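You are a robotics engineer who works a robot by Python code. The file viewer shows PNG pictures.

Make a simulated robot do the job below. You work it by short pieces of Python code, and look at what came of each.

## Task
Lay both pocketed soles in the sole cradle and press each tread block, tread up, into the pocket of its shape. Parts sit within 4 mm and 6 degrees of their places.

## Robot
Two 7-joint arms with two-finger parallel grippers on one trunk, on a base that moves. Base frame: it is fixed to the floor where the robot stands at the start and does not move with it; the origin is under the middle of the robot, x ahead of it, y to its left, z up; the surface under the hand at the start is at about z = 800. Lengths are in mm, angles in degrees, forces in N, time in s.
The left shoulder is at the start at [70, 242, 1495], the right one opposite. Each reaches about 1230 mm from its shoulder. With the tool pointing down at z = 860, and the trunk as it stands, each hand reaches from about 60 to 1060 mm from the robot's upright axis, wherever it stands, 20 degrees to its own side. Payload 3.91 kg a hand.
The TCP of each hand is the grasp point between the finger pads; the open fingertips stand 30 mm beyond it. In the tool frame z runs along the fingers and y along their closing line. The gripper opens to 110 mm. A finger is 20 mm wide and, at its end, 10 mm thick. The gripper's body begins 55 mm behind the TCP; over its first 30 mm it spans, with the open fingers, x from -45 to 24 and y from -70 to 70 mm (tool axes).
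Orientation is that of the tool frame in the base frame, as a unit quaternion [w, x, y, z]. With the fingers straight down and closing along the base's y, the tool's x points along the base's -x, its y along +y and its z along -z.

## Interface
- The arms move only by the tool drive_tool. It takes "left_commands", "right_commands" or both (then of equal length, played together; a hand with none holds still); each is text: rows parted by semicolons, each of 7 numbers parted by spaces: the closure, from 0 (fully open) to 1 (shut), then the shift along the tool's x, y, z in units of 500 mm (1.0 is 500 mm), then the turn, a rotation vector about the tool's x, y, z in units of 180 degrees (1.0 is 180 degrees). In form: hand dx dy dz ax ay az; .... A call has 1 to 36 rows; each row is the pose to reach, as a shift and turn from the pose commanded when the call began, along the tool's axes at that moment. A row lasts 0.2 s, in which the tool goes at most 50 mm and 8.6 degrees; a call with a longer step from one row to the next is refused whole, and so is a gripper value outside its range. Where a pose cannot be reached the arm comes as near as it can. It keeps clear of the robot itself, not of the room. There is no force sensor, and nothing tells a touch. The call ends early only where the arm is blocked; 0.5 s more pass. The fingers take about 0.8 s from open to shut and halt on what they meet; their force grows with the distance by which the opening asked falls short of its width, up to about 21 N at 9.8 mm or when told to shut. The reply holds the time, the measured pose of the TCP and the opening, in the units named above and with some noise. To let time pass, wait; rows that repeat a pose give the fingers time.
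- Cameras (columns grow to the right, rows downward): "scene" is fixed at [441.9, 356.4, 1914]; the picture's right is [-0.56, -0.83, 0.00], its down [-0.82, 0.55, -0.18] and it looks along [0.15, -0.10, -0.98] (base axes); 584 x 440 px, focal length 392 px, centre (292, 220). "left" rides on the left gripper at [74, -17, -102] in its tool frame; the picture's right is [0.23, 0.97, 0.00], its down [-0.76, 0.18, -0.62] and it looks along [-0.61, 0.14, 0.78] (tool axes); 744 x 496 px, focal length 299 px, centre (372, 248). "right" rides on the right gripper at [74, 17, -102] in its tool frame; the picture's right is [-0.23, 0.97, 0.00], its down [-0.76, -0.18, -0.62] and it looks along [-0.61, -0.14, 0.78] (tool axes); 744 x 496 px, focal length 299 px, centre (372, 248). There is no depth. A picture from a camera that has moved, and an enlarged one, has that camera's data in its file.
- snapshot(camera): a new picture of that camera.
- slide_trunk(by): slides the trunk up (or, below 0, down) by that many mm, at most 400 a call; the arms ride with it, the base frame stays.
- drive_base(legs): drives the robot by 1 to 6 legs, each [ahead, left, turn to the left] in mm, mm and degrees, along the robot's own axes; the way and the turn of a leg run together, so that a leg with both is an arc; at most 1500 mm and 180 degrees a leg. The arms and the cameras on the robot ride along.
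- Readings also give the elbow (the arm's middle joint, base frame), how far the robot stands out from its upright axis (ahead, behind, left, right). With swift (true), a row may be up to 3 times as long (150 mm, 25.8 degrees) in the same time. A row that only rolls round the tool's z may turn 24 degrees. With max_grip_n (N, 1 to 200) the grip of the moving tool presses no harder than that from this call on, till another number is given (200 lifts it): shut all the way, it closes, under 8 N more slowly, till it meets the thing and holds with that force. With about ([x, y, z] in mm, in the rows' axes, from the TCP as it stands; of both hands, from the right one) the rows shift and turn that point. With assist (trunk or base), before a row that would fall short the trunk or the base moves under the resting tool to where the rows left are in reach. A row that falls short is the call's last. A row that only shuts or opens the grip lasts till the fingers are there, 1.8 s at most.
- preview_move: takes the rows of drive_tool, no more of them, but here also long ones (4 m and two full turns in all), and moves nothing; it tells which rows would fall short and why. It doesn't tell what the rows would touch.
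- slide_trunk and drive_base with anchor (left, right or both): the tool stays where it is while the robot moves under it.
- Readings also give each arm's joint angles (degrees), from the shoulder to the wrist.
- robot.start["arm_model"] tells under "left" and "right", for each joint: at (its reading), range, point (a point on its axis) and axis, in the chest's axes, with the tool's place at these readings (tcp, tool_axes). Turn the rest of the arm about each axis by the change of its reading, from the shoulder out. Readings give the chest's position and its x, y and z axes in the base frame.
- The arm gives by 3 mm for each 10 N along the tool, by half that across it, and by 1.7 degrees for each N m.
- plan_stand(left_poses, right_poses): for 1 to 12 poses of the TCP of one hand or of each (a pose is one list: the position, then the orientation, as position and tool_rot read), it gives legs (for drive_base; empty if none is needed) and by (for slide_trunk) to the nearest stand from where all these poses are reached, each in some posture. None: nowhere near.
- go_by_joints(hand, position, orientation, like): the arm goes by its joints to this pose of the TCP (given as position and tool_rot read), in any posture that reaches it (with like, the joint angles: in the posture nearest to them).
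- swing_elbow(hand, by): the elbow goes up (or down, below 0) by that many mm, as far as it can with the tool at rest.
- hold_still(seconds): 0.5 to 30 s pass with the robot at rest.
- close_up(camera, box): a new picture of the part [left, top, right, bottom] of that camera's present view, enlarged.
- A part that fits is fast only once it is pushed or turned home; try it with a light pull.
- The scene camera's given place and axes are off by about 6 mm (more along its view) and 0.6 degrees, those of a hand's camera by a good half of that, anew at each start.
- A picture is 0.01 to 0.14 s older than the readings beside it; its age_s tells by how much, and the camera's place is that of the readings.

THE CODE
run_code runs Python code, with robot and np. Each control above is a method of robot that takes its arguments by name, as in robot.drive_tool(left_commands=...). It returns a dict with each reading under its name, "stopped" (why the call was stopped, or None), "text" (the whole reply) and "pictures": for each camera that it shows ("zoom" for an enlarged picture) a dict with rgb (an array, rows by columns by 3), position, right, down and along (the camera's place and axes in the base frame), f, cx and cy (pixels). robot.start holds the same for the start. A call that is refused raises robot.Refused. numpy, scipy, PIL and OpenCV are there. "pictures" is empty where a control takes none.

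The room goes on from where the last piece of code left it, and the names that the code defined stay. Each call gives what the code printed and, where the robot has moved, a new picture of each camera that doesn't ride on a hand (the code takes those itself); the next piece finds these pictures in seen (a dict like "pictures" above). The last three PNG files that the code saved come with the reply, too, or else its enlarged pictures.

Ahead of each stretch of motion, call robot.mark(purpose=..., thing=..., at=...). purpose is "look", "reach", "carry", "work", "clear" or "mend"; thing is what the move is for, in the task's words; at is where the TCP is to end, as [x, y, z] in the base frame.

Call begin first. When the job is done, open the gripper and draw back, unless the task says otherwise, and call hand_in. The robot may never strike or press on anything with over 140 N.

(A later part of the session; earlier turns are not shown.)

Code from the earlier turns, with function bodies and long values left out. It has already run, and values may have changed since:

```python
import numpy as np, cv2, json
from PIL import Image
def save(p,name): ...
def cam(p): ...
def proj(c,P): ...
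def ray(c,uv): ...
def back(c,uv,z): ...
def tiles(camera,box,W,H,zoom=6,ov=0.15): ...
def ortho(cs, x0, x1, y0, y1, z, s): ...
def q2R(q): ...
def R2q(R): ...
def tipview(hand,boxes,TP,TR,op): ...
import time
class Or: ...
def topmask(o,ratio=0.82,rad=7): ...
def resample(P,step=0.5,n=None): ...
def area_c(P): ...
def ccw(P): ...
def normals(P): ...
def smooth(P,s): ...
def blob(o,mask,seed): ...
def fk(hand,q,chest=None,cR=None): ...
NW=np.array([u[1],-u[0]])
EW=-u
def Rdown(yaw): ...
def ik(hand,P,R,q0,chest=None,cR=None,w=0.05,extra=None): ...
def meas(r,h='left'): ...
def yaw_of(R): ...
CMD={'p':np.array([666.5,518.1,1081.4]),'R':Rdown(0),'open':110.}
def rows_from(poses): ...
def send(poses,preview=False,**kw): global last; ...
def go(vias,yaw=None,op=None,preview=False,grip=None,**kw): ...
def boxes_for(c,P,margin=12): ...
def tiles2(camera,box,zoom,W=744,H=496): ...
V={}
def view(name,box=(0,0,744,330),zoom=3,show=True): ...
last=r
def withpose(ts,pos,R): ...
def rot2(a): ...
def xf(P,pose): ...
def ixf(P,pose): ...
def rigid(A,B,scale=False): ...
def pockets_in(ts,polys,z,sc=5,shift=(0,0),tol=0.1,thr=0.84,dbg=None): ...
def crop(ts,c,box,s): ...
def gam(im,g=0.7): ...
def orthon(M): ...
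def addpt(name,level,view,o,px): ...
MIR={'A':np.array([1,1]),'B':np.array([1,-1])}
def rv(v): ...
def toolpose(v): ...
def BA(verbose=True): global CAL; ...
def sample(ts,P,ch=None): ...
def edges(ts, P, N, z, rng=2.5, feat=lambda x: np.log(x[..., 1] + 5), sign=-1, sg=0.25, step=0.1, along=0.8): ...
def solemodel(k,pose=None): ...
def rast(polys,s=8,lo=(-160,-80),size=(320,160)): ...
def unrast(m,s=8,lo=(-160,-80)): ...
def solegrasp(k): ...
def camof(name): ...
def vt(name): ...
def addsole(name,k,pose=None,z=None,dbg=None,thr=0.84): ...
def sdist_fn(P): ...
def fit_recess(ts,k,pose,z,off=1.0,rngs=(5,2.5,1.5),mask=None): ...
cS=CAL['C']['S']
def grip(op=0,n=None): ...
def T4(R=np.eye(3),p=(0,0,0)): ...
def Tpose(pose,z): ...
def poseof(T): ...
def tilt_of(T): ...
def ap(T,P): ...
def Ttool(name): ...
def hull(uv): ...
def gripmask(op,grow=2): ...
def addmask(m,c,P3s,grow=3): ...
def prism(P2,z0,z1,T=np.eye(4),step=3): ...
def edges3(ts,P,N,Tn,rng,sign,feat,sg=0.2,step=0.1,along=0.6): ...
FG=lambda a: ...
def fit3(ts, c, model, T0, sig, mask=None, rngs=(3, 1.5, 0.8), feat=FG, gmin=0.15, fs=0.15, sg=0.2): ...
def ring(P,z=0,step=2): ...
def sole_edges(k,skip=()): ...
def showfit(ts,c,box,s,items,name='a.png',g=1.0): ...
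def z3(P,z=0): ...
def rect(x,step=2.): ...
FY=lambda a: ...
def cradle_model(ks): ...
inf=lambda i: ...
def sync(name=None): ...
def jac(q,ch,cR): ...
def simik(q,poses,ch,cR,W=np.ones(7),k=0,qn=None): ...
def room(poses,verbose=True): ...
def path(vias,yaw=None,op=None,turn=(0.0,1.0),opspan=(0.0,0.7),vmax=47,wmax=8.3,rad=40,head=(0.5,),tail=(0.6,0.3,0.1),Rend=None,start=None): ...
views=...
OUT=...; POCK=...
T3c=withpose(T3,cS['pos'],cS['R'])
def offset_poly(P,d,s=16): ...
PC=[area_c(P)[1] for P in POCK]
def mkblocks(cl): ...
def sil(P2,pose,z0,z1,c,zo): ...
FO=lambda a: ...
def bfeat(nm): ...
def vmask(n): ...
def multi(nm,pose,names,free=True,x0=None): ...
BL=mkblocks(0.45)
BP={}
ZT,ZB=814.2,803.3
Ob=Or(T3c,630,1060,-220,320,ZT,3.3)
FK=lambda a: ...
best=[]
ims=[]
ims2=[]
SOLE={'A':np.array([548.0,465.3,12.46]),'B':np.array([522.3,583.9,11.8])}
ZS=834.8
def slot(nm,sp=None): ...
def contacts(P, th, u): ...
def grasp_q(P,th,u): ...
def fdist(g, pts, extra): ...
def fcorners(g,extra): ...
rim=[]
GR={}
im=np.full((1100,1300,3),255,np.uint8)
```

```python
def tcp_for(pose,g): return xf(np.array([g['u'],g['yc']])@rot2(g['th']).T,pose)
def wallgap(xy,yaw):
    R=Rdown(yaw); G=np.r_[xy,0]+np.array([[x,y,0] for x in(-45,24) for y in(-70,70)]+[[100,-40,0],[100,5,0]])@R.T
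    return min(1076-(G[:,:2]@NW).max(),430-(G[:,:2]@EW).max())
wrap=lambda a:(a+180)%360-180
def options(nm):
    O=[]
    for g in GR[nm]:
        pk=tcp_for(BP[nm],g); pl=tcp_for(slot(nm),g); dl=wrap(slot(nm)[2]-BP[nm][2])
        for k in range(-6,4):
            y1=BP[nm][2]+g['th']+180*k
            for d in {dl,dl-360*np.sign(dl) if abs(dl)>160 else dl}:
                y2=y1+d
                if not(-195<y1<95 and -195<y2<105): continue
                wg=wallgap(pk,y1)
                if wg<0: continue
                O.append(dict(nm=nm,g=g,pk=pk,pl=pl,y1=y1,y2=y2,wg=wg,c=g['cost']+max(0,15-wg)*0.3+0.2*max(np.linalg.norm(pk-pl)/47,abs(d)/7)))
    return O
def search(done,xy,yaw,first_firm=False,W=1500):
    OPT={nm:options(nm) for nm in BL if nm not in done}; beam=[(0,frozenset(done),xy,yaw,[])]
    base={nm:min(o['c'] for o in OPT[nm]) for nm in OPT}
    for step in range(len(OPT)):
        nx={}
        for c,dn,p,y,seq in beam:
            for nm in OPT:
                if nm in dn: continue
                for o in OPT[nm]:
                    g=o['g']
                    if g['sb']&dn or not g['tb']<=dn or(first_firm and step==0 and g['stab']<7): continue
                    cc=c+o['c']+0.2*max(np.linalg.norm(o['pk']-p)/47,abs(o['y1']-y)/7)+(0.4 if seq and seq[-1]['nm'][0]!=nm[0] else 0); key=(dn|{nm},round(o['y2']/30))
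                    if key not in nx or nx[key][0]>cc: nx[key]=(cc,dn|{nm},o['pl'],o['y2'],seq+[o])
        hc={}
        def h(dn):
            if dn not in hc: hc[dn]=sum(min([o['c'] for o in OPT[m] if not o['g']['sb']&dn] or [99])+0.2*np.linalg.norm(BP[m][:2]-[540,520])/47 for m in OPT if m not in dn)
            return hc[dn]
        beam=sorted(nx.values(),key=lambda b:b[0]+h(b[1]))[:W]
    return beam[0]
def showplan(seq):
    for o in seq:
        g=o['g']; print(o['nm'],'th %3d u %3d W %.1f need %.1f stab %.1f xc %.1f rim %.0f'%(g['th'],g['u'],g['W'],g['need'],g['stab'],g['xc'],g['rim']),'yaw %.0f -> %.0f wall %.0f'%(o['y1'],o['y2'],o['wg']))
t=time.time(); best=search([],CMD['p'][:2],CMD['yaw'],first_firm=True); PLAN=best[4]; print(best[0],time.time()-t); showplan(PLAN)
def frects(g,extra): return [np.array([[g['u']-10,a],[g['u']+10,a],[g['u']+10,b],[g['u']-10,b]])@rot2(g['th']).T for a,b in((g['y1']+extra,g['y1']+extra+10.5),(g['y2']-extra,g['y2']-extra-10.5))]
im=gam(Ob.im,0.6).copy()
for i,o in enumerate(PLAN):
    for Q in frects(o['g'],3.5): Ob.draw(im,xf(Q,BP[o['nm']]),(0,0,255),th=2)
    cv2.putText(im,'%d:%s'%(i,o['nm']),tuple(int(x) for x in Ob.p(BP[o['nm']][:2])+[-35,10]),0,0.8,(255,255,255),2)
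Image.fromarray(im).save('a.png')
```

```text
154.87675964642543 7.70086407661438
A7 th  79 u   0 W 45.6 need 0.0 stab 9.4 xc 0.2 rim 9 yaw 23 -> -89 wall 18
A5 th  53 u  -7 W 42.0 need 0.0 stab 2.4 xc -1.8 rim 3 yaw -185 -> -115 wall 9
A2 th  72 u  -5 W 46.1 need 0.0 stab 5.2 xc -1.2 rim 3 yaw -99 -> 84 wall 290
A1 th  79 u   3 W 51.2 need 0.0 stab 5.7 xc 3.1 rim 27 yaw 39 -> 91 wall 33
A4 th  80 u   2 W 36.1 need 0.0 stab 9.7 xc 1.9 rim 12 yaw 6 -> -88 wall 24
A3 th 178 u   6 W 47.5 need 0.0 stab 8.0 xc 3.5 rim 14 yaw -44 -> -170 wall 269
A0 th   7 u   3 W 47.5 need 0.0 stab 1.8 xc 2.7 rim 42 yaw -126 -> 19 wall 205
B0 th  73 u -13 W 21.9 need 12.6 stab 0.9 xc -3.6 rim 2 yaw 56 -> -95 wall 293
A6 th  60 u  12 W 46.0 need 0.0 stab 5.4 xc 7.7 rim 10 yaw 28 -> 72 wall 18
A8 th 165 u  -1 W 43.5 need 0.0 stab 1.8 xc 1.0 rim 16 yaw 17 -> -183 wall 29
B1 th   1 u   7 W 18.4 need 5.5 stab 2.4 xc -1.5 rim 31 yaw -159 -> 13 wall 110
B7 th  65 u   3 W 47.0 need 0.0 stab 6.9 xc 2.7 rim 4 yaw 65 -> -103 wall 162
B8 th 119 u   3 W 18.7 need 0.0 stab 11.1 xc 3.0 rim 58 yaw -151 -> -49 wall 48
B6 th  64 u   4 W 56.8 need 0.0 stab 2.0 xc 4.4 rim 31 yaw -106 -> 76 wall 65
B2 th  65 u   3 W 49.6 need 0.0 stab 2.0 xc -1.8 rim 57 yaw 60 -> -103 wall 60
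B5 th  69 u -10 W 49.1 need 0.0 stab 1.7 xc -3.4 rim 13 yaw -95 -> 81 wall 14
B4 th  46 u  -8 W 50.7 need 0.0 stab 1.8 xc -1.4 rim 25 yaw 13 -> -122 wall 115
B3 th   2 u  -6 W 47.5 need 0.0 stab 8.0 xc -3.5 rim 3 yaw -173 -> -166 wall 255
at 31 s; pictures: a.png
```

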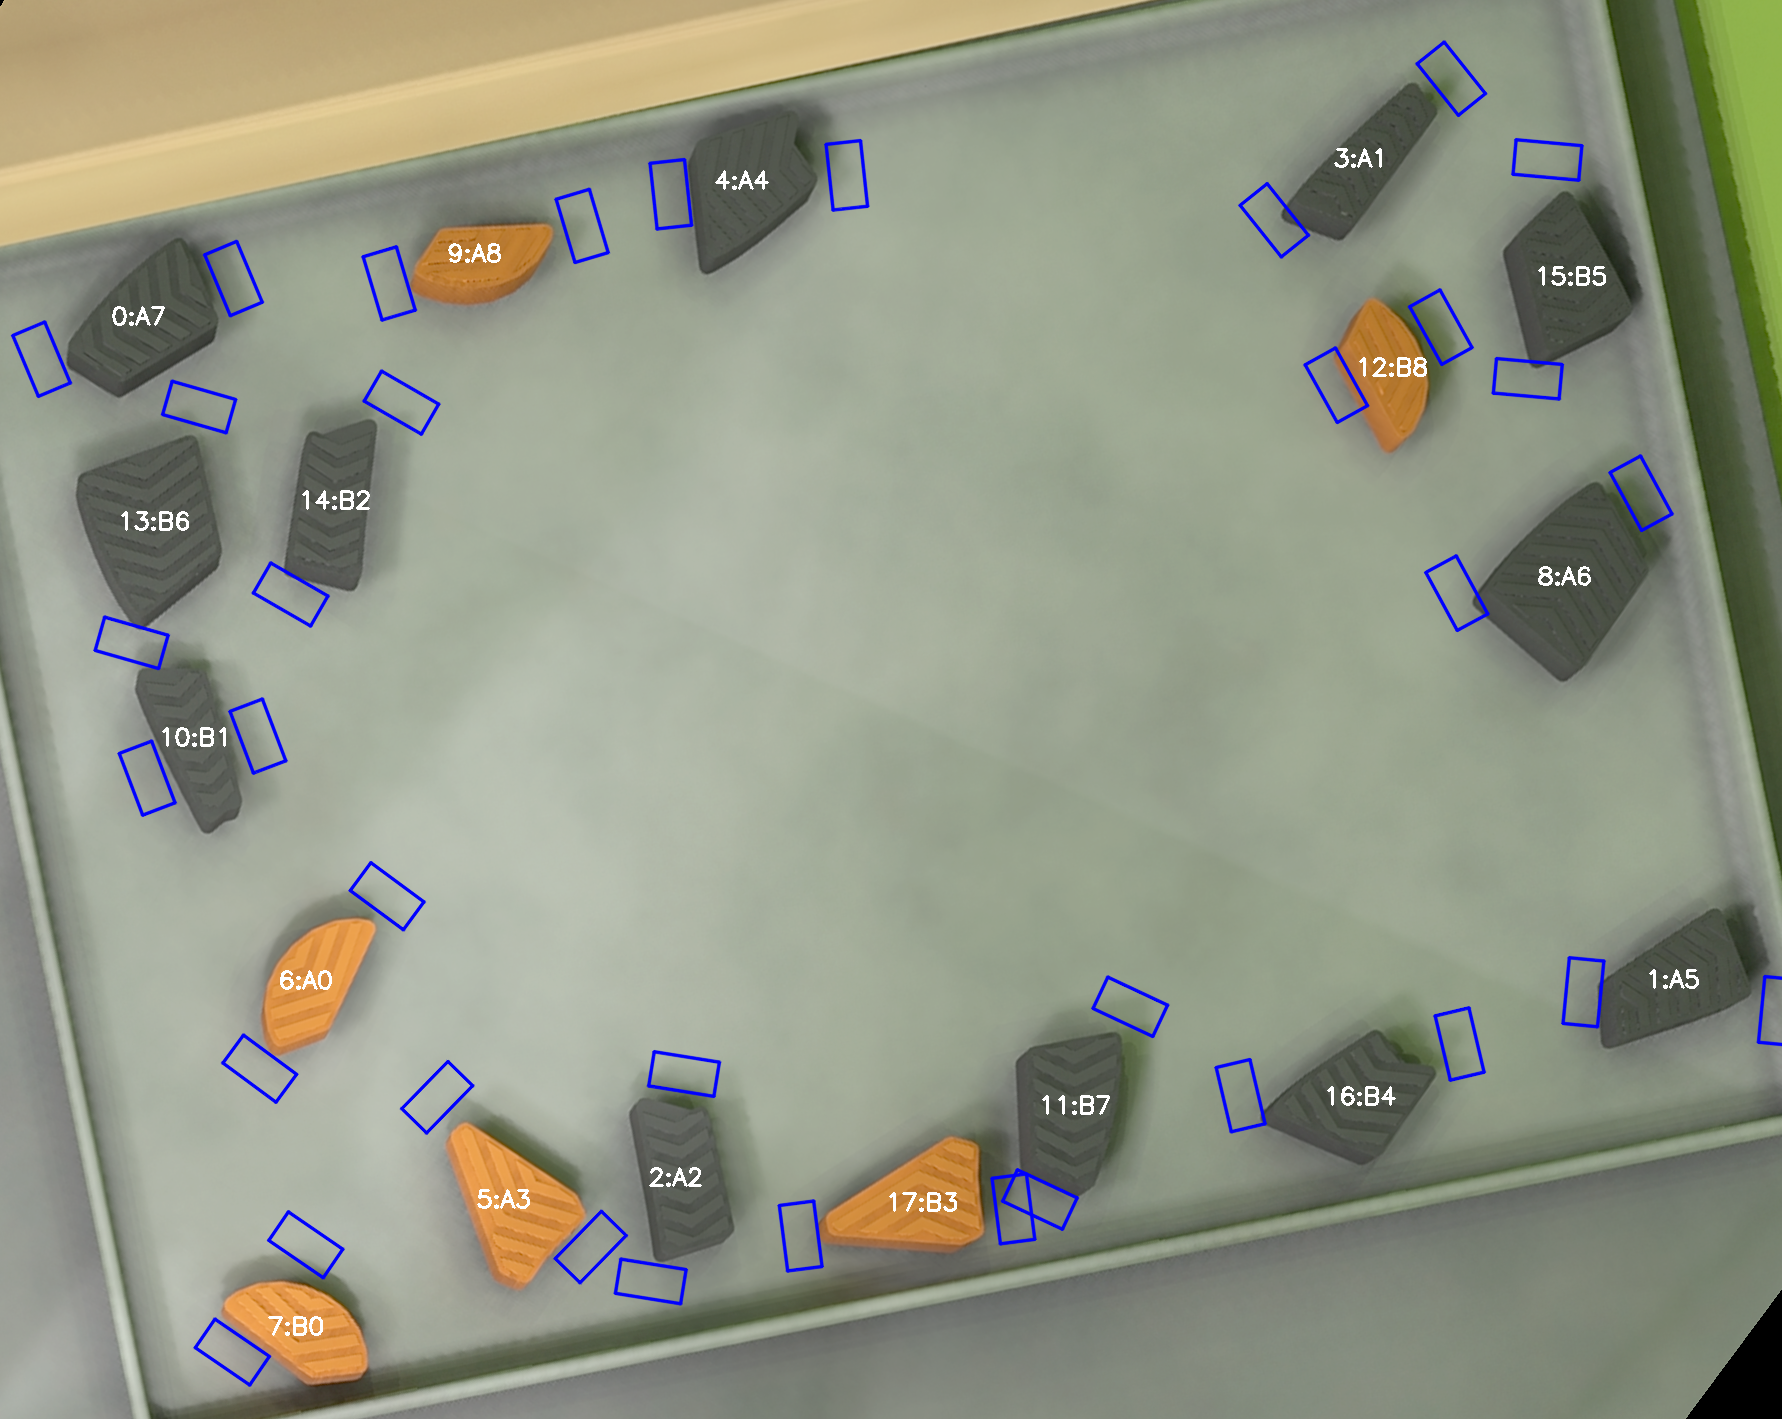

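```python
DONE=[]; ERR={'tray':np.array([1.2,0.3,1.3]),'sole':np.array([0.0,-0.9,0.2])}; GD=5.0; ZTRAV=897
def reach(o,extra=4.0,dz=0,lift=True):
    nm=o['nm']; g=o['g']; pk=tcp_for(BP[nm],g); y1=o['y1']+wrap(BP[nm][2]+g['th']-o['y1']+90)%180-90
    tgt=np.r_[pk,ZT-GD+30+dz]; c=CMD['p'].copy(); t=tgt-ERR['tray']
    robot.mark(purpose='reach',thing='tread block '+nm,at=[round(float(x),1) for x in tgt])
    L=np.linalg.norm(t[:2]-c[:2])+2*ZTRAV-c[2]-t[2]
    kw=dict(yaw=y1,op=g['W']+2*extra,turn=(25/L,1-45/L),opspan=(30/L,0.6),rad=28,head=(0.3,0.6),tail=(0.6,0.3,0.15,0.06))
    vias=[[c[0],c[1],ZTRAV],[t[0],t[1],ZTRAV-8],t]
    poses,_=path(vias,**kw); ws,wg,lim=room(poses)
    assert ws>20 and wg>0 and lim.min()>3 and len(poses)<=36
    r=go(vias,**kw); return view('G'+nm,zoom=3)
robot.mark(purpose='clear',thing='pocketed sole in the cradle',at=[519,457,897])
r=grip(68); v=view('V11',zoom=3,show=False)
o=PLAN[0]; v=reach(o)
```

```text
t 31.4 rows 1 stopped None | pos [519.8 456.9 858.7] err [ 0.7 -0.9  0.4] yaw 7.57 roterr [ 0.12 -0.11 -0.13] open 67.9 | q [-13.0, 74.4, -39.2, 122.7, 42.3, -59.8, 57.9] elbow [229.8, 757.0, 1326.5]
shelf gap 196 wall gap 17 limit gaps [53.0, 53.0, 103.0, 18.0, 116.0, 25.0, 113.0] end elbow [ 507.  487. 1100.]
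t 35.1 rows 16 stopped None | pos [961.9 277.7 839.1] err [-0.3 -0.3  1.2] yaw 22.73 roterr [-0.07 -0.25 -0.07] open 53.6 | q [31.3, 30.6, -44.1, 78.6, 42.3, -85.1, 51.9] elbow [512.8, 493.9, 1102.6]
at 35 s; pictures: scene, v.png
```

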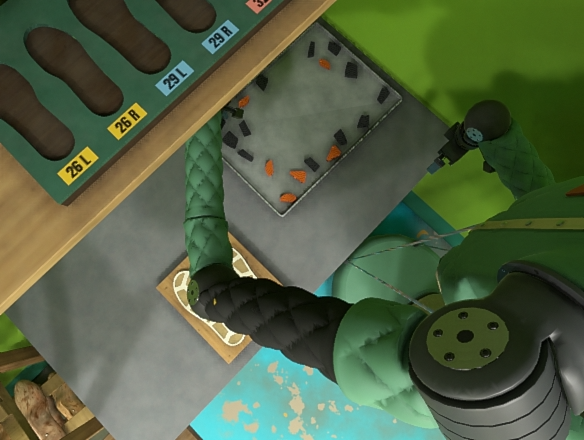

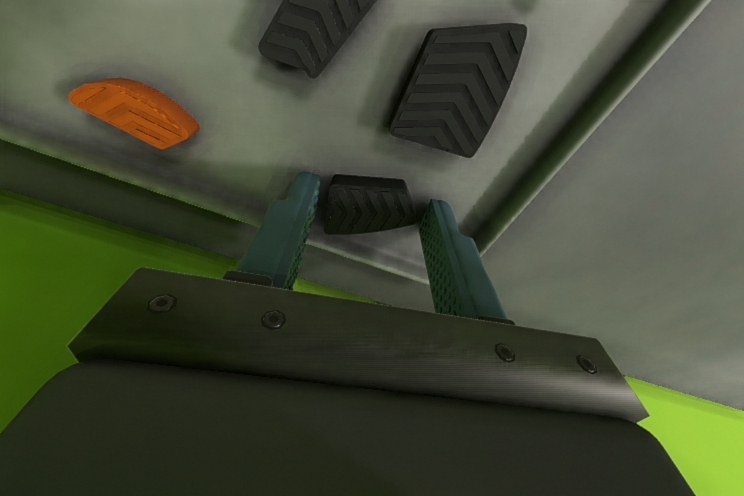

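```python
HB=10.9; CO=-0.05
def block_edges(nm,H=None,co=None):
    H=HB if H is None else H; co=CO if co is None else co
    P,N,Tn=ring(BL[nm],step=1); P=P+N*co; Hh=hull(BL[nm]); conc=np.array([cv2.pointPolygonTest(Hh,(float(x),float(y)),True) for x,y in BL[nm]])>0.6
    def model(T,c):
        cc=ap(np.linalg.inv(T),c['pos']); dv=P-cc; s=(dv*N).sum(1)/np.abs(dv[:,2]); ok=(np.abs(s)>0.03)&~(conc&(np.abs(s)<0.25)); Q=P.copy(); Q[:,2]=np.where(s>0,0,-H)
        return Q[ok],N[ok],Tn[ok],np.ones(ok.sum())
    return model
def zoomblock(name):
    v=V[name]; v['z']=[cam(robot.close_up(camera='left',box=b)['pictures']['zoom']) for b in([290,135,414,218],[360,135,484,218],[290,190,414,273],[360,190,484,273])]
def vz(name):
    c=camof(name); return withpose(V[name]['z'],c['pos'],c['R'])
FC=lambda a:np.sqrt(a+4)*0.25
def fitblock(name,nm,T0,sig,rngs=(3,1.5,0.8,0.4),feat=None,**kw):
    if 'z' not in V[name]: zoomblock(name)
    feat=feat or (FC if int(nm[1]) in(0,3,8) else FK)
    return fit3(vz(name),camof(name),block_edges(nm,**kw),T0,sig,gripmask(V[name]['open'],grow=1),rngs=rngs,feat=feat,gmin=0.1,fs=0.1,sg=0.15)
def blockitems(nm,T,info=None):
    it=[(ap(T,z3(BL[nm])),(255,0,0),'l'),(ap(T,z3(BL[nm],-HB)),(0,128,255),'l')]
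    return it+([(info['E'][::2],(0,255,0),'p')] if info else [])
def intool(name,T):
    Tt=Ttool(name); X=np.linalg.inv(Tt)@T; return np.array([-X[0,3],X[1,3],30-X[2,3],wrap(yaw_of(Tt[:3,:3])-poseof(T)[2])])
def checkgrasp(o,show=True):
    nm=o['nm'];g=o['g'];name='G'+nm
    T,i_=fitblock(name,nm,Tpose(BP[nm],ZT),[2,2,0.6,.1,.1,2]); a=intool(name,T)
    print(nm,'seen',(poseof(T)-BP[nm]).round(2),'z %.2f'%T[2,3],inf(i_),'| ahead %.2f (want %.2f) left %.2f (want %.2f) depth %.2f th %.1f (want %.0f)'%(a[0],-g['u'],a[1],-g['yc'],a[2],a[3]%180,g['th']))
    if show: showfit(vz(name),camof(name),np.array([290,135,484,273]),5,blockitems(nm,T,i_),g=0.7)
    o['Tg']=T; return T,a
T,a=checkgrasp(o)
for nm in('B6','B2','A8','A7'):
    x,fr,md=multi(nm,BP[nm],['GA7','S'],x0=[-0.1,ZT,ZB]); print(nm,(x[:3]-BP[nm]).round(2),x[3:].round(2),round(fr,2),round(md,3))
```

```text
A7 seen [ 0.38  0.22 -0.13] z 814.55 {'n': 251, 'inl': 220, 'med': 0.039} | ahead 1.79 (want -0.00) left -2.74 (want 3.12) depth 5.61 th 78.9 (want 79)
B6 [-0.14  0.1   0.08] [ -0.33 816.11 803.13] 0.79 0.064
B2 [ 3.19 -0.93 -0.02] [ -0.14 806.95 795.58] 0.86 0.038
A8 [-0.39 -0.13 -0.09] [  0.09 814.39 803.71] 0.98 0.058
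A7 [-0.79 -0.39 -0.2 ] [  0.02 816.15 806.63] 0.75 0.053
at 35 s; pictures: a.png
```

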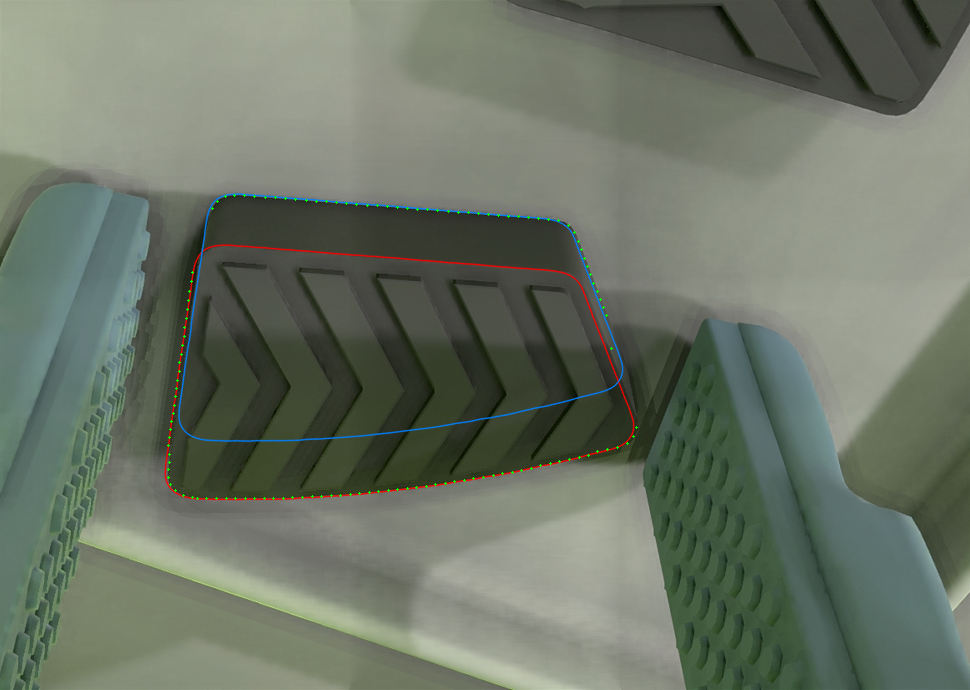

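```python
T11,i_=fit3(vt('V11'),camof('V11'),sole_edges('A'),Tpose(SOLE['A'],ZS),[2,2,1,.1,.1,1],gripmask(68),rngs=(2,1,0.5)); print('A',poseof(T11),T11[2,3],tilt_of(T11),inf(i_))
TB11,i_=fit3(vt('V11'),camof('V11'),sole_edges('B'),Tpose(SOLE['B'],ZS),[2,2,1,.1,.1,1],addmask(gripmask(68),camof('V11'),prism(OUT,0,-12,T11)),rngs=(2,1,0.5)); print('B',poseof(TB11),TB11[2,3],tilt_of(TB11),inf(i_))
SOLE['A']=poseof(T11)+np.r_[SOLE['B'][:2]-poseof(TB11)[:2],0]*0.7; print(SOLE)
def close(o,d=None):
    nm=o['nm']; r=grip(0); v=view('H'+nm,box=None,show=False)
    X0=np.linalg.inv(Ttool('G'+nm))@o['Tg']; T,i_=fitblock('H'+nm,nm,Ttool('H'+nm)@X0,[2,2,0.5,.7,.7,3]); o['X']=np.linalg.inv(Ttool('H'+nm))@T
    print(nm,'held: opening %.1f (W %.1f)'%(r['left_opening'],o['g']['W']),intool('H'+nm,T).round(2),'tilt',tilt_of(T).round(2),inf(i_)); return T,i_
def carry(o,gap=4.0):
    nm=o['nm']; X=o['X']; sl=slot(nm); Tw=T4(Rdown(0))@X; yb=poseof(Tw)[2]; y2=o['y2']+wrap(sl[2]-yb-o['y2'])
    off=Rdown(y2)@X[:3,3]; tgt=np.r_[sl[:2],ZS+gap+HB]-off; t=tgt-ERR['sole']; c=CMD['p'].copy()
    robot.mark(purpose='carry',thing='tread block '+nm+' to its pocket',at=[round(float(x),1) for x in tgt-[0,0,gap+4]])
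    zt_=ZTRAV+8; L=np.linalg.norm(t[:2]-c[:2])+2*zt_-c[2]-t[2]
    kw=dict(yaw=y2,turn=(22/L,1-35/L),rad=28,head=(0.3,0.6),tail=(0.6,0.3,0.14,0.07,0.04,0.02))
    vias=[[c[0],c[1],zt_-10],[t[0],t[1],zt_],t]
    poses,_=path(vias,**kw); ws,wg,lim=room(poses)
    assert ws>20 and wg>-3 and lim.min()>3 and len(poses)<=36
    r=go(vias,**kw); return view('P'+nm,zoom=3)
T,i_=close(o)
assert abs(last['left_opening']-o['g']['W'])<3
v=carry(o)
```

```text
A [549.61799428 465.19245906  12.38082874] 834.82237041127 [-0.05221961  0.01538223] {'n': 716, 'inl': 714, 'med': 0.017}
B [523.24534899 583.52642275  11.77405956] 835.0726392361779 [-0.00686031 -0.01417467] {'n': 719, 'inl': 719, 'med': 0.013}
{'A': array([548.95624999, 465.45396314,  12.38082874]), 'B': array([522.3, 583.9,  11.8])}
t 36.1 rows 1 stopped None | pos [962.1 278.1 838.2] err [-0.1  0.1  0.3] yaw 22.73 roterr [-0.2  -0.16 -0.07] open 44.4 | q [31.2, 30.7, -44.0, 78.6, 42.5, -85.2, 51.8] elbow [511.0, 494.3, 1100.5]
A7 held: opening 44.4 (W 45.6) [   2.02   -3.07    5.41 -101.21] tilt [-0.1   0.68] {'n': 191, 'inl': 191, 'med': 0.023}
shelf gap 139 wall gap 17 limit gaps [80.0, 54.0, 88.0, 25.0, 109.0, 26.0, 120.0] end elbow [ 297.  751. 1328.]
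t 40.5 rows 21 stopped None | pos [618.4 457.4 875.7] err [-0.8 -1.7  1.6] yaw -88.70 roterr [0.24 0.08 0.13] open 44.4 | q [14.3, 73.5, -58.6, 117.2, 51.3, -62.5, -40.9] elbow [304.6, 753.1, 1325.7]
at 41 s; pictures: scene, v.png
```

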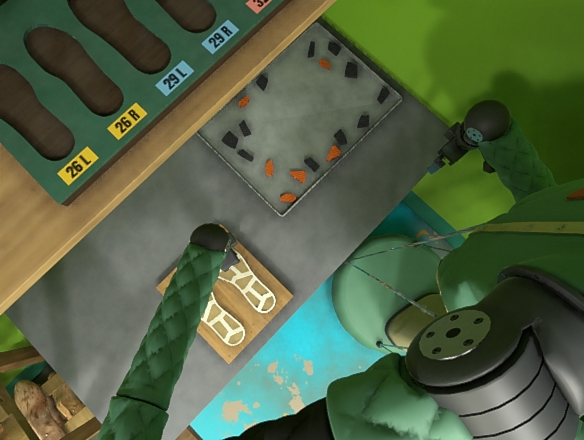

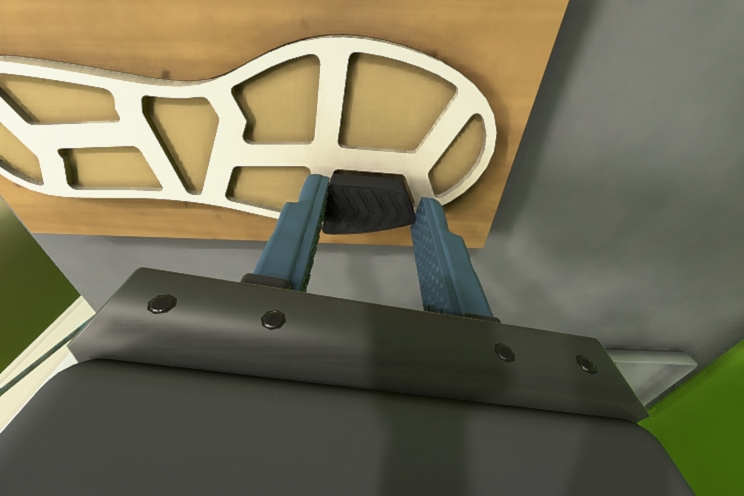

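```python
PD=4.0
def Tslot(nm,Ts,z): return Ts@T4(np.eye(3),np.r_[PC[int(nm[1])]*MIR[nm[0]],z])
def fitsole(name,k,extra=(),rngs=(3,1.5,0.8,0.4)):
    c=camof(name); m=gripmask(V[name]['open'])
    for nm in DONE: m=addmask(m,c,prism(BL[nm],1.5,-HB+PD,Tpose(slot(nm),ZS+HB-PD),step=6),grow=8)
    for nm,T in extra: m=addmask(m,c,prism(BL[nm],1.5,-HB,T,step=6),grow=5)
    ot='B' if k=='A' else 'A'; m=addmask(m,c,[ap(Tpose(SOLE[ot],ZS),z3(OUT*MIR[ot]))])
    skip=[int(nm[1]) for nm in DONE if nm[0]==k]
    return fit3(vt(name),c,sole_edges(k,skip),Tpose(SOLE[k],ZS),[2,2,1.5,.12,.12,.5],m,rngs=rngs,fs=0.1)
def relate(o,name,sig=(1.5,1.5,0.35,.5,.5,3),show=True,T0=None):
    nm=o['nm']; Tb,ib=fitblock(name,nm,Ttool(name)@o['X'] if T0 is None else T0,sig); Ts,is_=fitsole(name,nm[0],[(nm,Tb)])
    S_=Tslot(nm,Ts,0); bot=ap(Tb,[0,0,-HB]); d=bot-S_[:3,3]; dy=wrap(poseof(Tb)[2]-poseof(Ts)[2]); rel=np.linalg.inv(Ts)@Tb
    print(nm,name,'offset %.2f %.2f gap %.2f yaw %.2f tilt'%(d[0],d[1],d[2],dy),tilt_of(rel).round(2),'| in hand',intool(name,Tb).round(2),inf(ib),'| sole',poseof(Ts).round(2),round(Ts[2,3],2),inf(is_))
    o.update(Tb=Tb,Ts=Ts,d=d,dy=dy,name=name); o.setdefault('hist',[]).append((name,np.linalg.inv(Ts)@Ttool(name),CMD['p'].copy(),CMD['yaw']))
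    if show: showfit(vz(name),camof(name),np.array([290,135,484,273]),5,blockitems(nm,Tb,ib)+[(ap(Ts,z3(P*MIR[nm[0]])),(255,0,255),'l') for P in POCK],g=0.7)
    return d,dy
d,dy=relate(o,'PA7')
d,dy=relate(o,'PA7',sig=(1.5,1.5,2,2,2,3))
```

```text
A7 PA7 offset -0.88 0.24 gap 5.17 yaw 0.11 tilt [-0.32  0.89] | in hand [   2.02   -3.07    5.4  -101.2 ] {'n': 192, 'inl': 191, 'med': 0.016} | sole [548.81 464.89  12.34] 834.92 {'n': 1101, 'inl': 1101, 'med': 0.019}
A7 PA7 offset -1.38 4.24 gap 10.76 yaw -0.28 tilt [ 0.01 -1.85] | in hand [  -2.54   -3.51   10.96 -100.81] {'n': 187, 'inl': 179, 'med': 0.042} | sole [548.81 464.9   12.34] 834.92 {'n': 1062, 'inl': 1062, 'med': 0.018}
at 41 s; pictures: a.png
```

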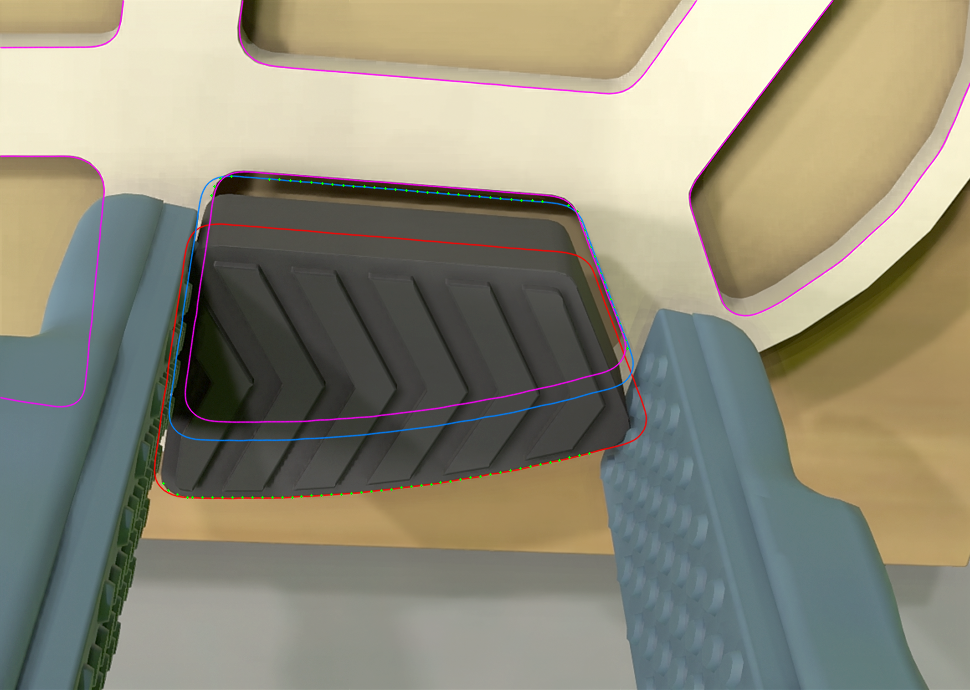

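```python
def relate(o,name,sig=(1.0,1.0,0.3,.4,.4,2),show=True,T0=None,rngs=(0.9,0.5,0.3),keep=True):
    nm=o['nm']; Tb,ib=fitblock(name,nm,Ttool(name)@o['X'] if T0 is None else T0,sig,rngs=rngs); Ts,is_=fitsole(name,nm[0],[(nm,Tb)])
    S_=Tslot(nm,Ts,0); bot=ap(Tb,[0,0,-HB]); d=bot-S_[:3,3]; dy=wrap(poseof(Tb)[2]-poseof(Ts)[2]); rel=np.linalg.inv(Ts)@Tb
    print(nm,name,'offset %.2f %.2f gap %.2f yaw %.2f tilt'%(d[0],d[1],d[2],dy),tilt_of(rel).round(2),'| in hand',intool(name,Tb).round(2),inf(ib),'| sole',poseof(Ts).round(2),round(Ts[2,3],2),inf(is_))
    h=o.setdefault('hist',[]); pt=ap(np.linalg.inv(Ts),Ttool(name)[:3,3])@Ts[:3,:3].T
    if h and h[-1][0]!=name: print('   tool moved',(pt-h[-1][1]).round(2),'commanded',(CMD['p']-h[-1][2]).round(2))
    if not h or h[-1][0]!=name: h.append((name,pt,CMD['p'].copy(),CMD['yaw']))
    o.update(Tb=Tb,Ts=Ts,d=d,dy=dy,name=name)
    if show: showfit(vz(name),camof(name),np.array([290,135,484,273]),5,blockitems(nm,Tb,ib)+[(ap(Ts,z3(P*MIR[nm[0]])),(255,0,255),'l') for P in POCK],g=0.7)
    return d,dy
o['hist']=[]; d,dy=relate(o,'PA7',show=False)
def corrected(o):
    d,dy=o['d'],o['dy']; arm=(ap(o['Tb'],[0,0,-HB])-Ttool(o['name'])[:3,3])[:2]
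    sh=-d[:2]-(rot2(-dy)@arm-arm); yaw=CMD['yaw']-dy
    return CMD['p']+np.r_[sh,0],yaw
def seq(p,yaw,zs,op=0,**kw):
    r=send([(p+[0,0,z],Rdown(yaw),op) for z in zs],**kw); CMD['yaw']=yaw; return r
p,yw=corrected(o); gp=d[2]
robot.mark(purpose='work',thing='press tread block A7 into its pocket',at=[round(float(x),1) for x in p+ERR['sole']-[0,0,gp+4]])
r=seq(p,yw,[-(gp-2.5),-(gp-1.0),-(gp+0.8),-(gp+3.0)])
v=view('IA7',zoom=3,show=False); d,dy=relate(o,'IA7')
```

```text
A7 PA7 offset -0.88 0.22 gap 5.15 yaw 0.11 tilt [-0.32  0.85] | in hand [   2.03   -3.06    5.38 -101.2 ] {'n': 192, 'inl': 192, 'med': 0.015} | sole [548.81 464.89  12.34] 834.92 {'n': 1101, 'inl': 1101, 'med': 0.019}
t 41.6 rows 4 stopped None | pos [620.8 457.2 866.7] err [ 0.7 -1.6  0.8] yaw -88.70 roterr [0.24 0.08 0.24] open 44.4 | q [14.1, 72.9, -58.8, 116.3, 51.0, -62.2, -41.1] elbow [306.6, 748.0, 1314.9]
A7 IA7 offset 0.37 0.03 gap -3.08 yaw 0.12 tilt [-0.36  0.9 ] | in hand [   2.16   -3.09    5.26 -101.23] {'n': 198, 'inl': 153, 'med': 0.039} | sole [549.84 464.69  12.39] 834.03 {'n': 1029, 'inl': 1028, 'med': 0.016}
   tool moved [ 1.29  0.04 -8.15] commanded [ 0.88 -0.23 -8.15]
at 42 s; pictures: scene, a.png
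```

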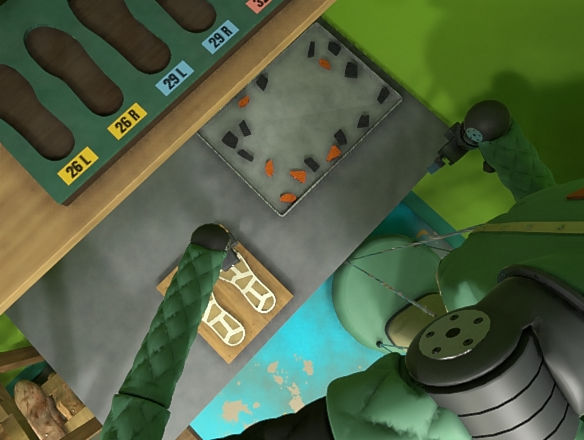

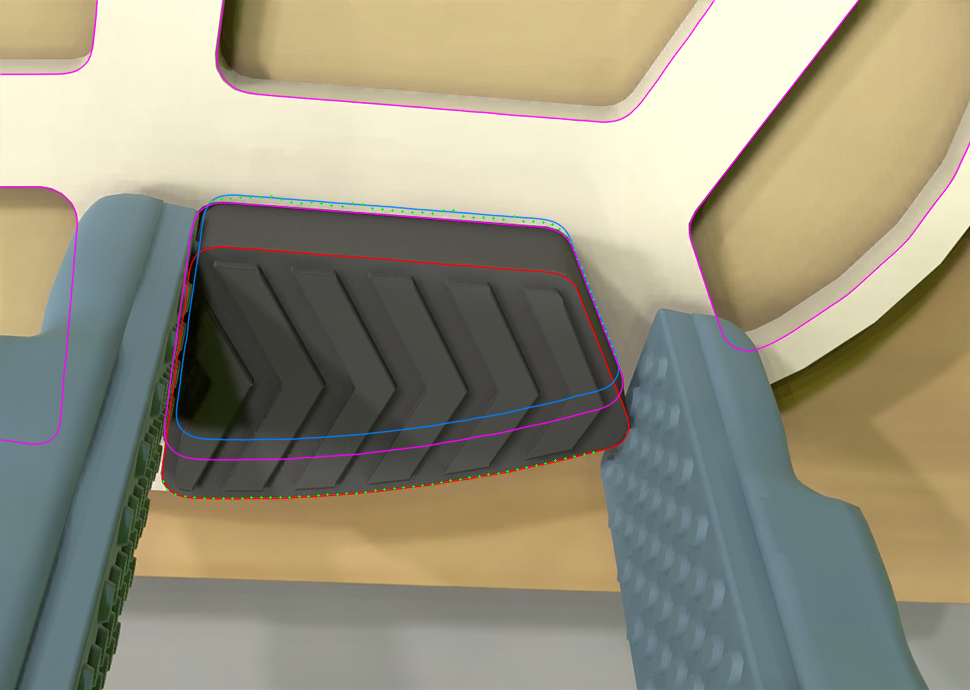

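```python
def block_edges(nm,H=None,co=None,seated=False):
    H=HB if H is None else H; co=CO if co is None else co
    P,N,Tn=ring(BL[nm],step=1); P=P+N*co; Hh=hull(BL[nm]); conc=np.array([cv2.pointPolygonTest(Hh,(float(x),float(y)),True) for x,y in BL[nm]])>0.6
    def model(T,c):
        cc=ap(np.linalg.inv(T),c['pos']); dv=P-cc; s=(dv*N).sum(1)/np.abs(dv[:,2]); ok=(np.abs(s)>0.03)&~(conc&(np.abs(s)<0.25)); Q=P.copy(); sg=np.ones(len(P))
        if seated: sg[s<0]=0; ok&=(s>0)|(s<-0.15)
        else: Q[:,2]=np.where(s>0,0,-H)
        return Q[ok],N[ok],Tn[ok],sg[ok]
    return model
_fb=fitblock
def fitblock(name,nm,T0,sig,rngs=(3,1.5,0.8,0.4),feat=None,**kw):
    if 'z' not in V[name]: zoomblock(name)
    feat=feat or (FC if int(nm[1]) in(0,3,8) else FK)
    return fit3(vz(name),camof(name),block_edges(nm,**kw),T0,sig,gripmask(V[name]['open'],grow=1),rngs=rngs,feat=feat,gmin=0.04 if kw.get('seated') else 0.1,fs=0.1,sg=0.15)
def seatcheck(o,name,show=True,free=False):
    # the block is in its pocket: only its height (and a little play) is unknown
    nm=o['nm']; Ts,is_=fitsole(name,nm[0],[(nm,Tpose(slot(nm),ZS+HB-PD))]); best=None
    for z0 in(-4,-2.8,-1.6):
        Tb,ib=fitblock(name,nm,Tslot(nm,Ts,HB+z0),[.25,.25,1.5,.5,.5,.6],rngs=(0.9,0.5,0.3),seated=True)
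        if best is None or ib['inl']>best[1]['inl']: best=(Tb,ib)
    Tb,ib=best; rel=np.linalg.inv(Tslot(nm,Ts,0))@Tb
    print(nm,name,'in pocket: xy',rel[:2,3].round(2),'depth %.2f yaw %.2f tilt'%(HB-rel[2,3],poseof(rel)[2]),tilt_of(rel).round(2),'| in hand',intool(name,Tb).round(2),inf(ib),'| sole',poseof(Ts).round(2),round(Ts[2,3],2),tilt_of(Ts).round(2),inf(is_))
    h=o['hist']; pt=ap(np.linalg.inv(Ts),Ttool(name)[:3,3])@Ts[:3,:3].T
    if h[-1][0]!=name: h.append((name,pt,CMD['p'].copy(),CMD['yaw']))
    print('   tool moved since hover',(pt-h[0][1]).round(2),'commanded',(CMD['p']-h[0][2]).round(2),'tips above sole %.2f'%(pt[2]-30))
    if show: showfit(vz(name),camof(name),np.array([290,135,484,273]),5,[(ap(Tb,z3(BL[nm])),(255,0,0),'l'),(ib['E'][::2],(0,255,0),'p')]+[(ap(Ts,z3(P*MIR[nm[0]])),(255,0,255),'l') for P in POCK],g=0.7)
    o['Ts']=Ts; o['seat']=HB-rel[2,3]; return Tb,Ts
_=seatcheck(o,'IA7',show=False)
p=CMD['p'].copy(); r=seq(p,CMD['yaw'],[-2.5,-5,-7])
v=view('JA7',zoom=3,show=False); _=seatcheck(o,'JA7')
```

```text
A7 IA7 in pocket: xy [ 0.17 -0.15] depth 3.06 yaw -0.05 tilt [-0.18  0.51] | in hand [   2.11   -3.24    5.29 -101.06] {'n': 163, 'inl': 163, 'med': 0.028} | sole [549.84 464.69  12.39] 834.03 [-0.    0.01] {'n': 1029, 'inl': 1028, 'med': 0.016}
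   tool moved since hover [ 1.29  0.04 -8.15] commanded [ 0.88 -0.23 -8.15] tips above sole 2.55
t 42.4 rows 3 stopped None | pos [619.6 457.  865.9] err [-0.5 -1.8  7. ] yaw -88.70 roterr [0.08 0.24 0.24] open 44.4 | q [14.1, 72.7, -58.8, 115.9, 51.4, -61.9, -41.6] elbow [307.2, 748.4, 1313.2]
A7 JA7 in pocket: xy [-0.04 -0.1 ] depth 4.09 yaw 0.23 tilt [-0.01  0.5 ] | in hand [   1.71   -3.21    5.81 -101.36] {'n': 163, 'inl': 163, 'med': 0.039} | sole [549.09 464.74  12.4 ] 834.79 [0.04 0.04] {'n': 1029, 'inl': 1028, 'med': 0.017}
   tool moved since hover [ 1.14 -0.27 -9.77] commanded [  0.88  -0.23 -15.15] tips above sole 0.93
at 42 s; pictures: scene, a.png
```

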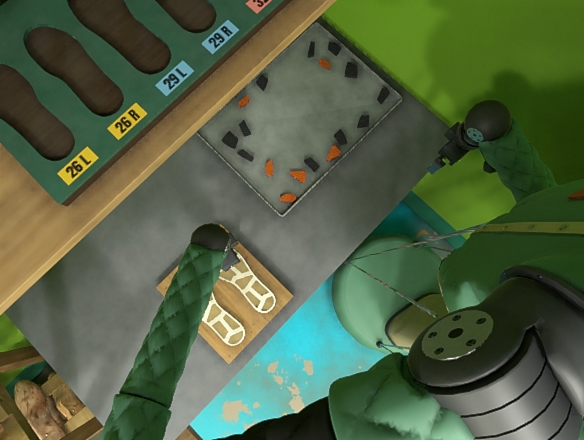

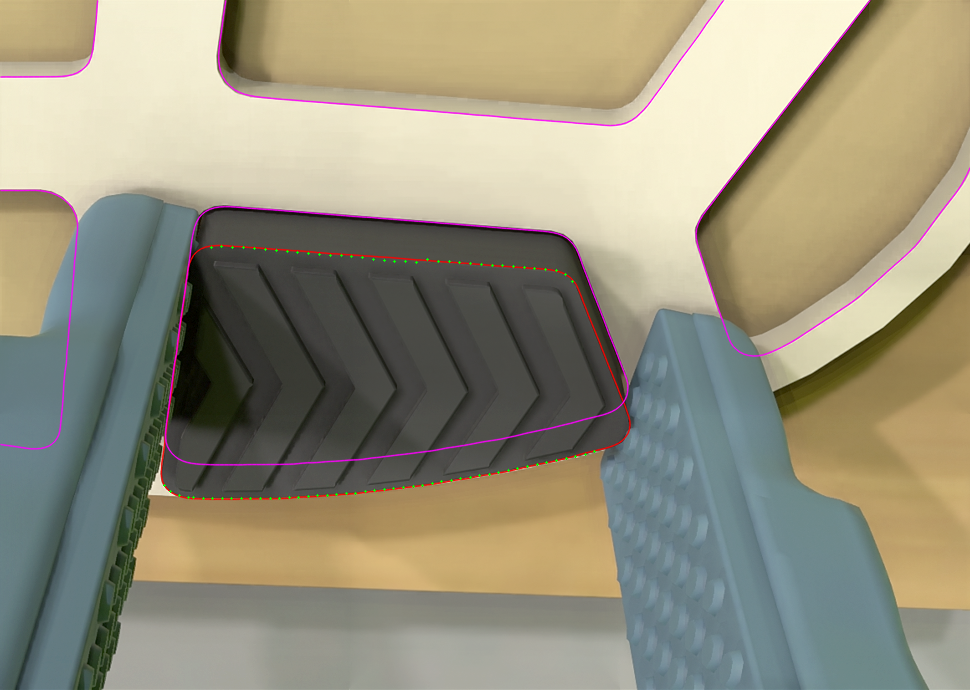

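```python
p=CMD['p'].copy(); r=seq(p,CMD['yaw'],[4,6.5,8.2])
v=view('KA7',zoom=3,show=False)
Ts,is_=fit3(vt('KA7'),camof('KA7'),sole_edges('A',[7]),o['Ts'],[2,2,3,2,2,.5],addmask(gripmask(44),camof('KA7'),prism(BL['A7'],3,-7,Tpose(slot('A7'),ZS+8),step=6),grow=6),rngs=(2,1,0.5,0.3),fs=0.1)
print('sole',poseof(Ts).round(2),Ts[2,3].round(2),tilt_of(Ts).round(2),inf(is_),'tips above sole',ap(np.linalg.inv(Ts),Ttool('KA7')[:3,3])[2]-30)
_=showfit(vz('JA7'),camof('JA7'),np.array([290,135,484,273]),4,[],name='a.png',g=0.7); zoomblock('KA7'); _=showfit(vz('KA7'),camof('KA7'),np.array([290,135,484,273]),4,[],name='b.png',g=0.7)
```

```text
t 43.4 rows 3 stopped None | pos [619.8 457.7 868.1] err [-0.3 -1.1  1. ] yaw -88.70 roterr [0.08 0.08 0.24] open 44.4 | q [14.1, 72.9, -58.7, 116.4, 51.1, -62.1, -41.1] elbow [304.1, 752.9, 1315.6]
sole [549.28 465.36  12.49] 836.74 [-0.18  0.04] {'n': 1031, 'inl': 1031, 'med': 0.019} tips above sole 1.017062120155174
at 43 s; pictures: scene, a.png, b.png
```

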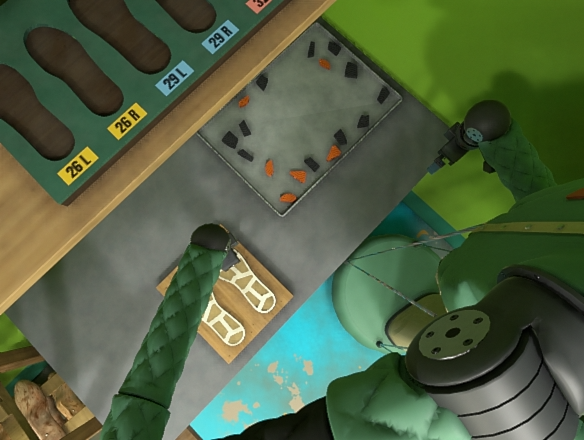

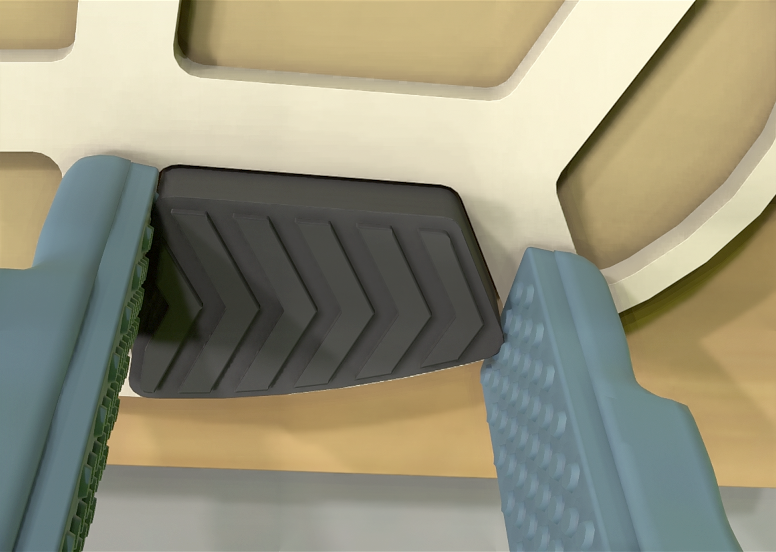

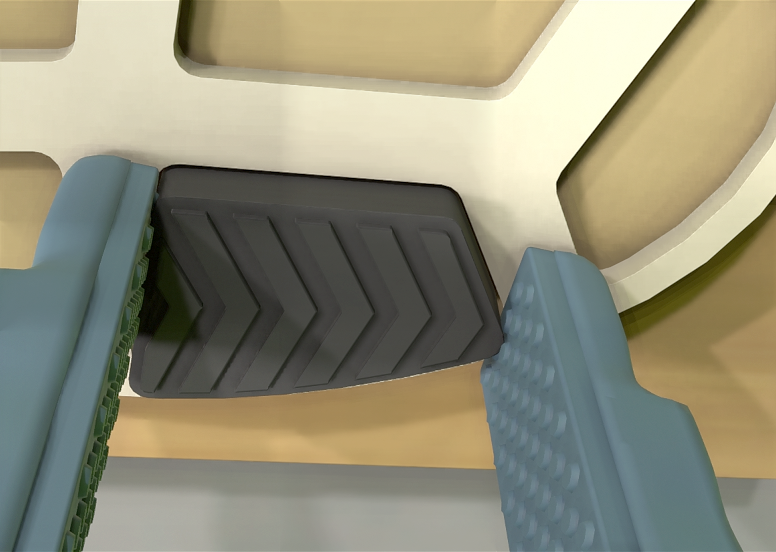

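```python
robot.mark(purpose='clear',thing='tread block A7',at=[620,457,897])
p=CMD['p'].copy(); R=CMD['R'].copy(); r=send([(p+[0,0,-2.9],R,0),(p+[0,0,-2.9],R,49.5)])
v=view('LA7',zoom=3,show=False); _=seatcheck(o,'LA7'); DONE.append('A7'); SOLE['A']=0.5*(SOLE['A']+poseof(o['Ts'])); print(SOLE)
for nm in GR:
    for g in GR[nm]:
        g.setdefault('c0',g['cost']); g['cost']=g['c0']+(1.5 if g['stab']<3 else 0)
best=search(DONE,CMD['p'][:2],CMD['yaw']); PLAN=best[4]; print(best[0]); showplan(PLAN)
```

```text
t 44.0 rows 2 stopped None | pos [619.9 457.6 864.9] err [-0.2 -1.2  0.7] yaw -88.70 roterr [0.08 0.08 0.24] open 49.6 | q [14.0, 72.8, -58.8, 116.1, 51.0, -61.9, -41.2] elbow [305.5, 749.1, 1310.7]
A7 LA7 in pocket: xy [ 0.01 -0.13] depth 4.03 yaw -0.00 tilt [0.19 0.64] | in hand [   2.19   -3.49    6.32 -101.04] {'n': 227, 'inl': 227, 'med': 0.044} | sole [548.96 464.87  12.38] 834.39 [0.05 0.05] {'n': 1007, 'inl': 1006, 'med': 0.016}
   tool moved since hover [  1.4    0.15 -10.24] commanded [ 0.88 -0.23 -9.85] tips above sole 0.45
{'A': array([548.95588955, 465.16028969,  12.38144722]), 'B': array([522.3, 583.9,  11.8])}
163.13111840623586
A5 th  53 u  -7 W 42.0 need 0.0 stab 2.4 xc -1.8 rim 3 yaw -185 -> -115 wall 9
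A2 th  72 u  -5 W 46.1 need 0.0 stab 5.2 xc -1.2 rim 3 yaw -99 -> 84 wall 290
A1 th  79 u   3 W 51.2 need 0.0 stab 5.7 xc 3.1 rim 27 yaw 39 -> 91 wall 33
A4 th  80 u   2 W 36.1 need 0.0 stab 9.7 xc 1.9 rim 12 yaw 6 -> -88 wall 24
A3 th 178 u   6 W 47.5 need 0.0 stab 8.0 xc 3.5 rim 14 yaw -44 -> -170 wall 269
A0 th   7 u   3 W 47.5 need 0.0 stab 1.8 xc 2.7 rim 42 yaw -126 -> 19 wall 205
B0 th  73 u -13 W 21.9 need 12.6 stab 0.9 xc -3.6 rim 2 yaw 56 -> -95 wall 293
A6 th  60 u  12 W 46.0 need 0.0 stab 5.4 xc 7.7 rim 10 yaw 28 -> 72 wall 18
A8 th 165 u  -1 W 43.5 need 0.0 stab 1.8 xc 1.0 rim 16 yaw 17 -> -183 wall 29
B1 th   1 u   7 W 18.4 need 5.5 stab 2.4 xc -1.5 rim 31 yaw -159 -> 13 wall 110
B7 th  65 u   3 W 47.0 need 0.0 stab 6.9 xc 2.7 rim 4 yaw 65 -> -103 wall 162
B8 th 119 u   3 W 18.7 need 0.0 stab 11.1 xc 3.0 rim 58 yaw -151 -> -49 wall 48
B6 th  64 u   4 W 56.8 need 0.0 stab 2.0 xc 4.4 rim 31 yaw -106 -> 76 wall 65
B2 th  65 u   3 W 49.6 need 0.0 stab 2.0 xc -1.8 rim 57 yaw 60 -> -103 wall 60
B5 th  69 u -10 W 49.1 need 0.0 stab 1.7 xc -3.4 rim 13 yaw -95 -> 81 wall 14
B4 th  46 u  -8 W 50.7 need 0.0 stab 1.8 xc -1.4 rim 25 yaw 13 -> -122 wall 115
B3 th   2 u  -6 W 47.5 need 0.0 stab 8.0 xc -3.5 rim 3 yaw -173 -> -166 wall 255
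at 44 s; pictures: scene, a.png
```

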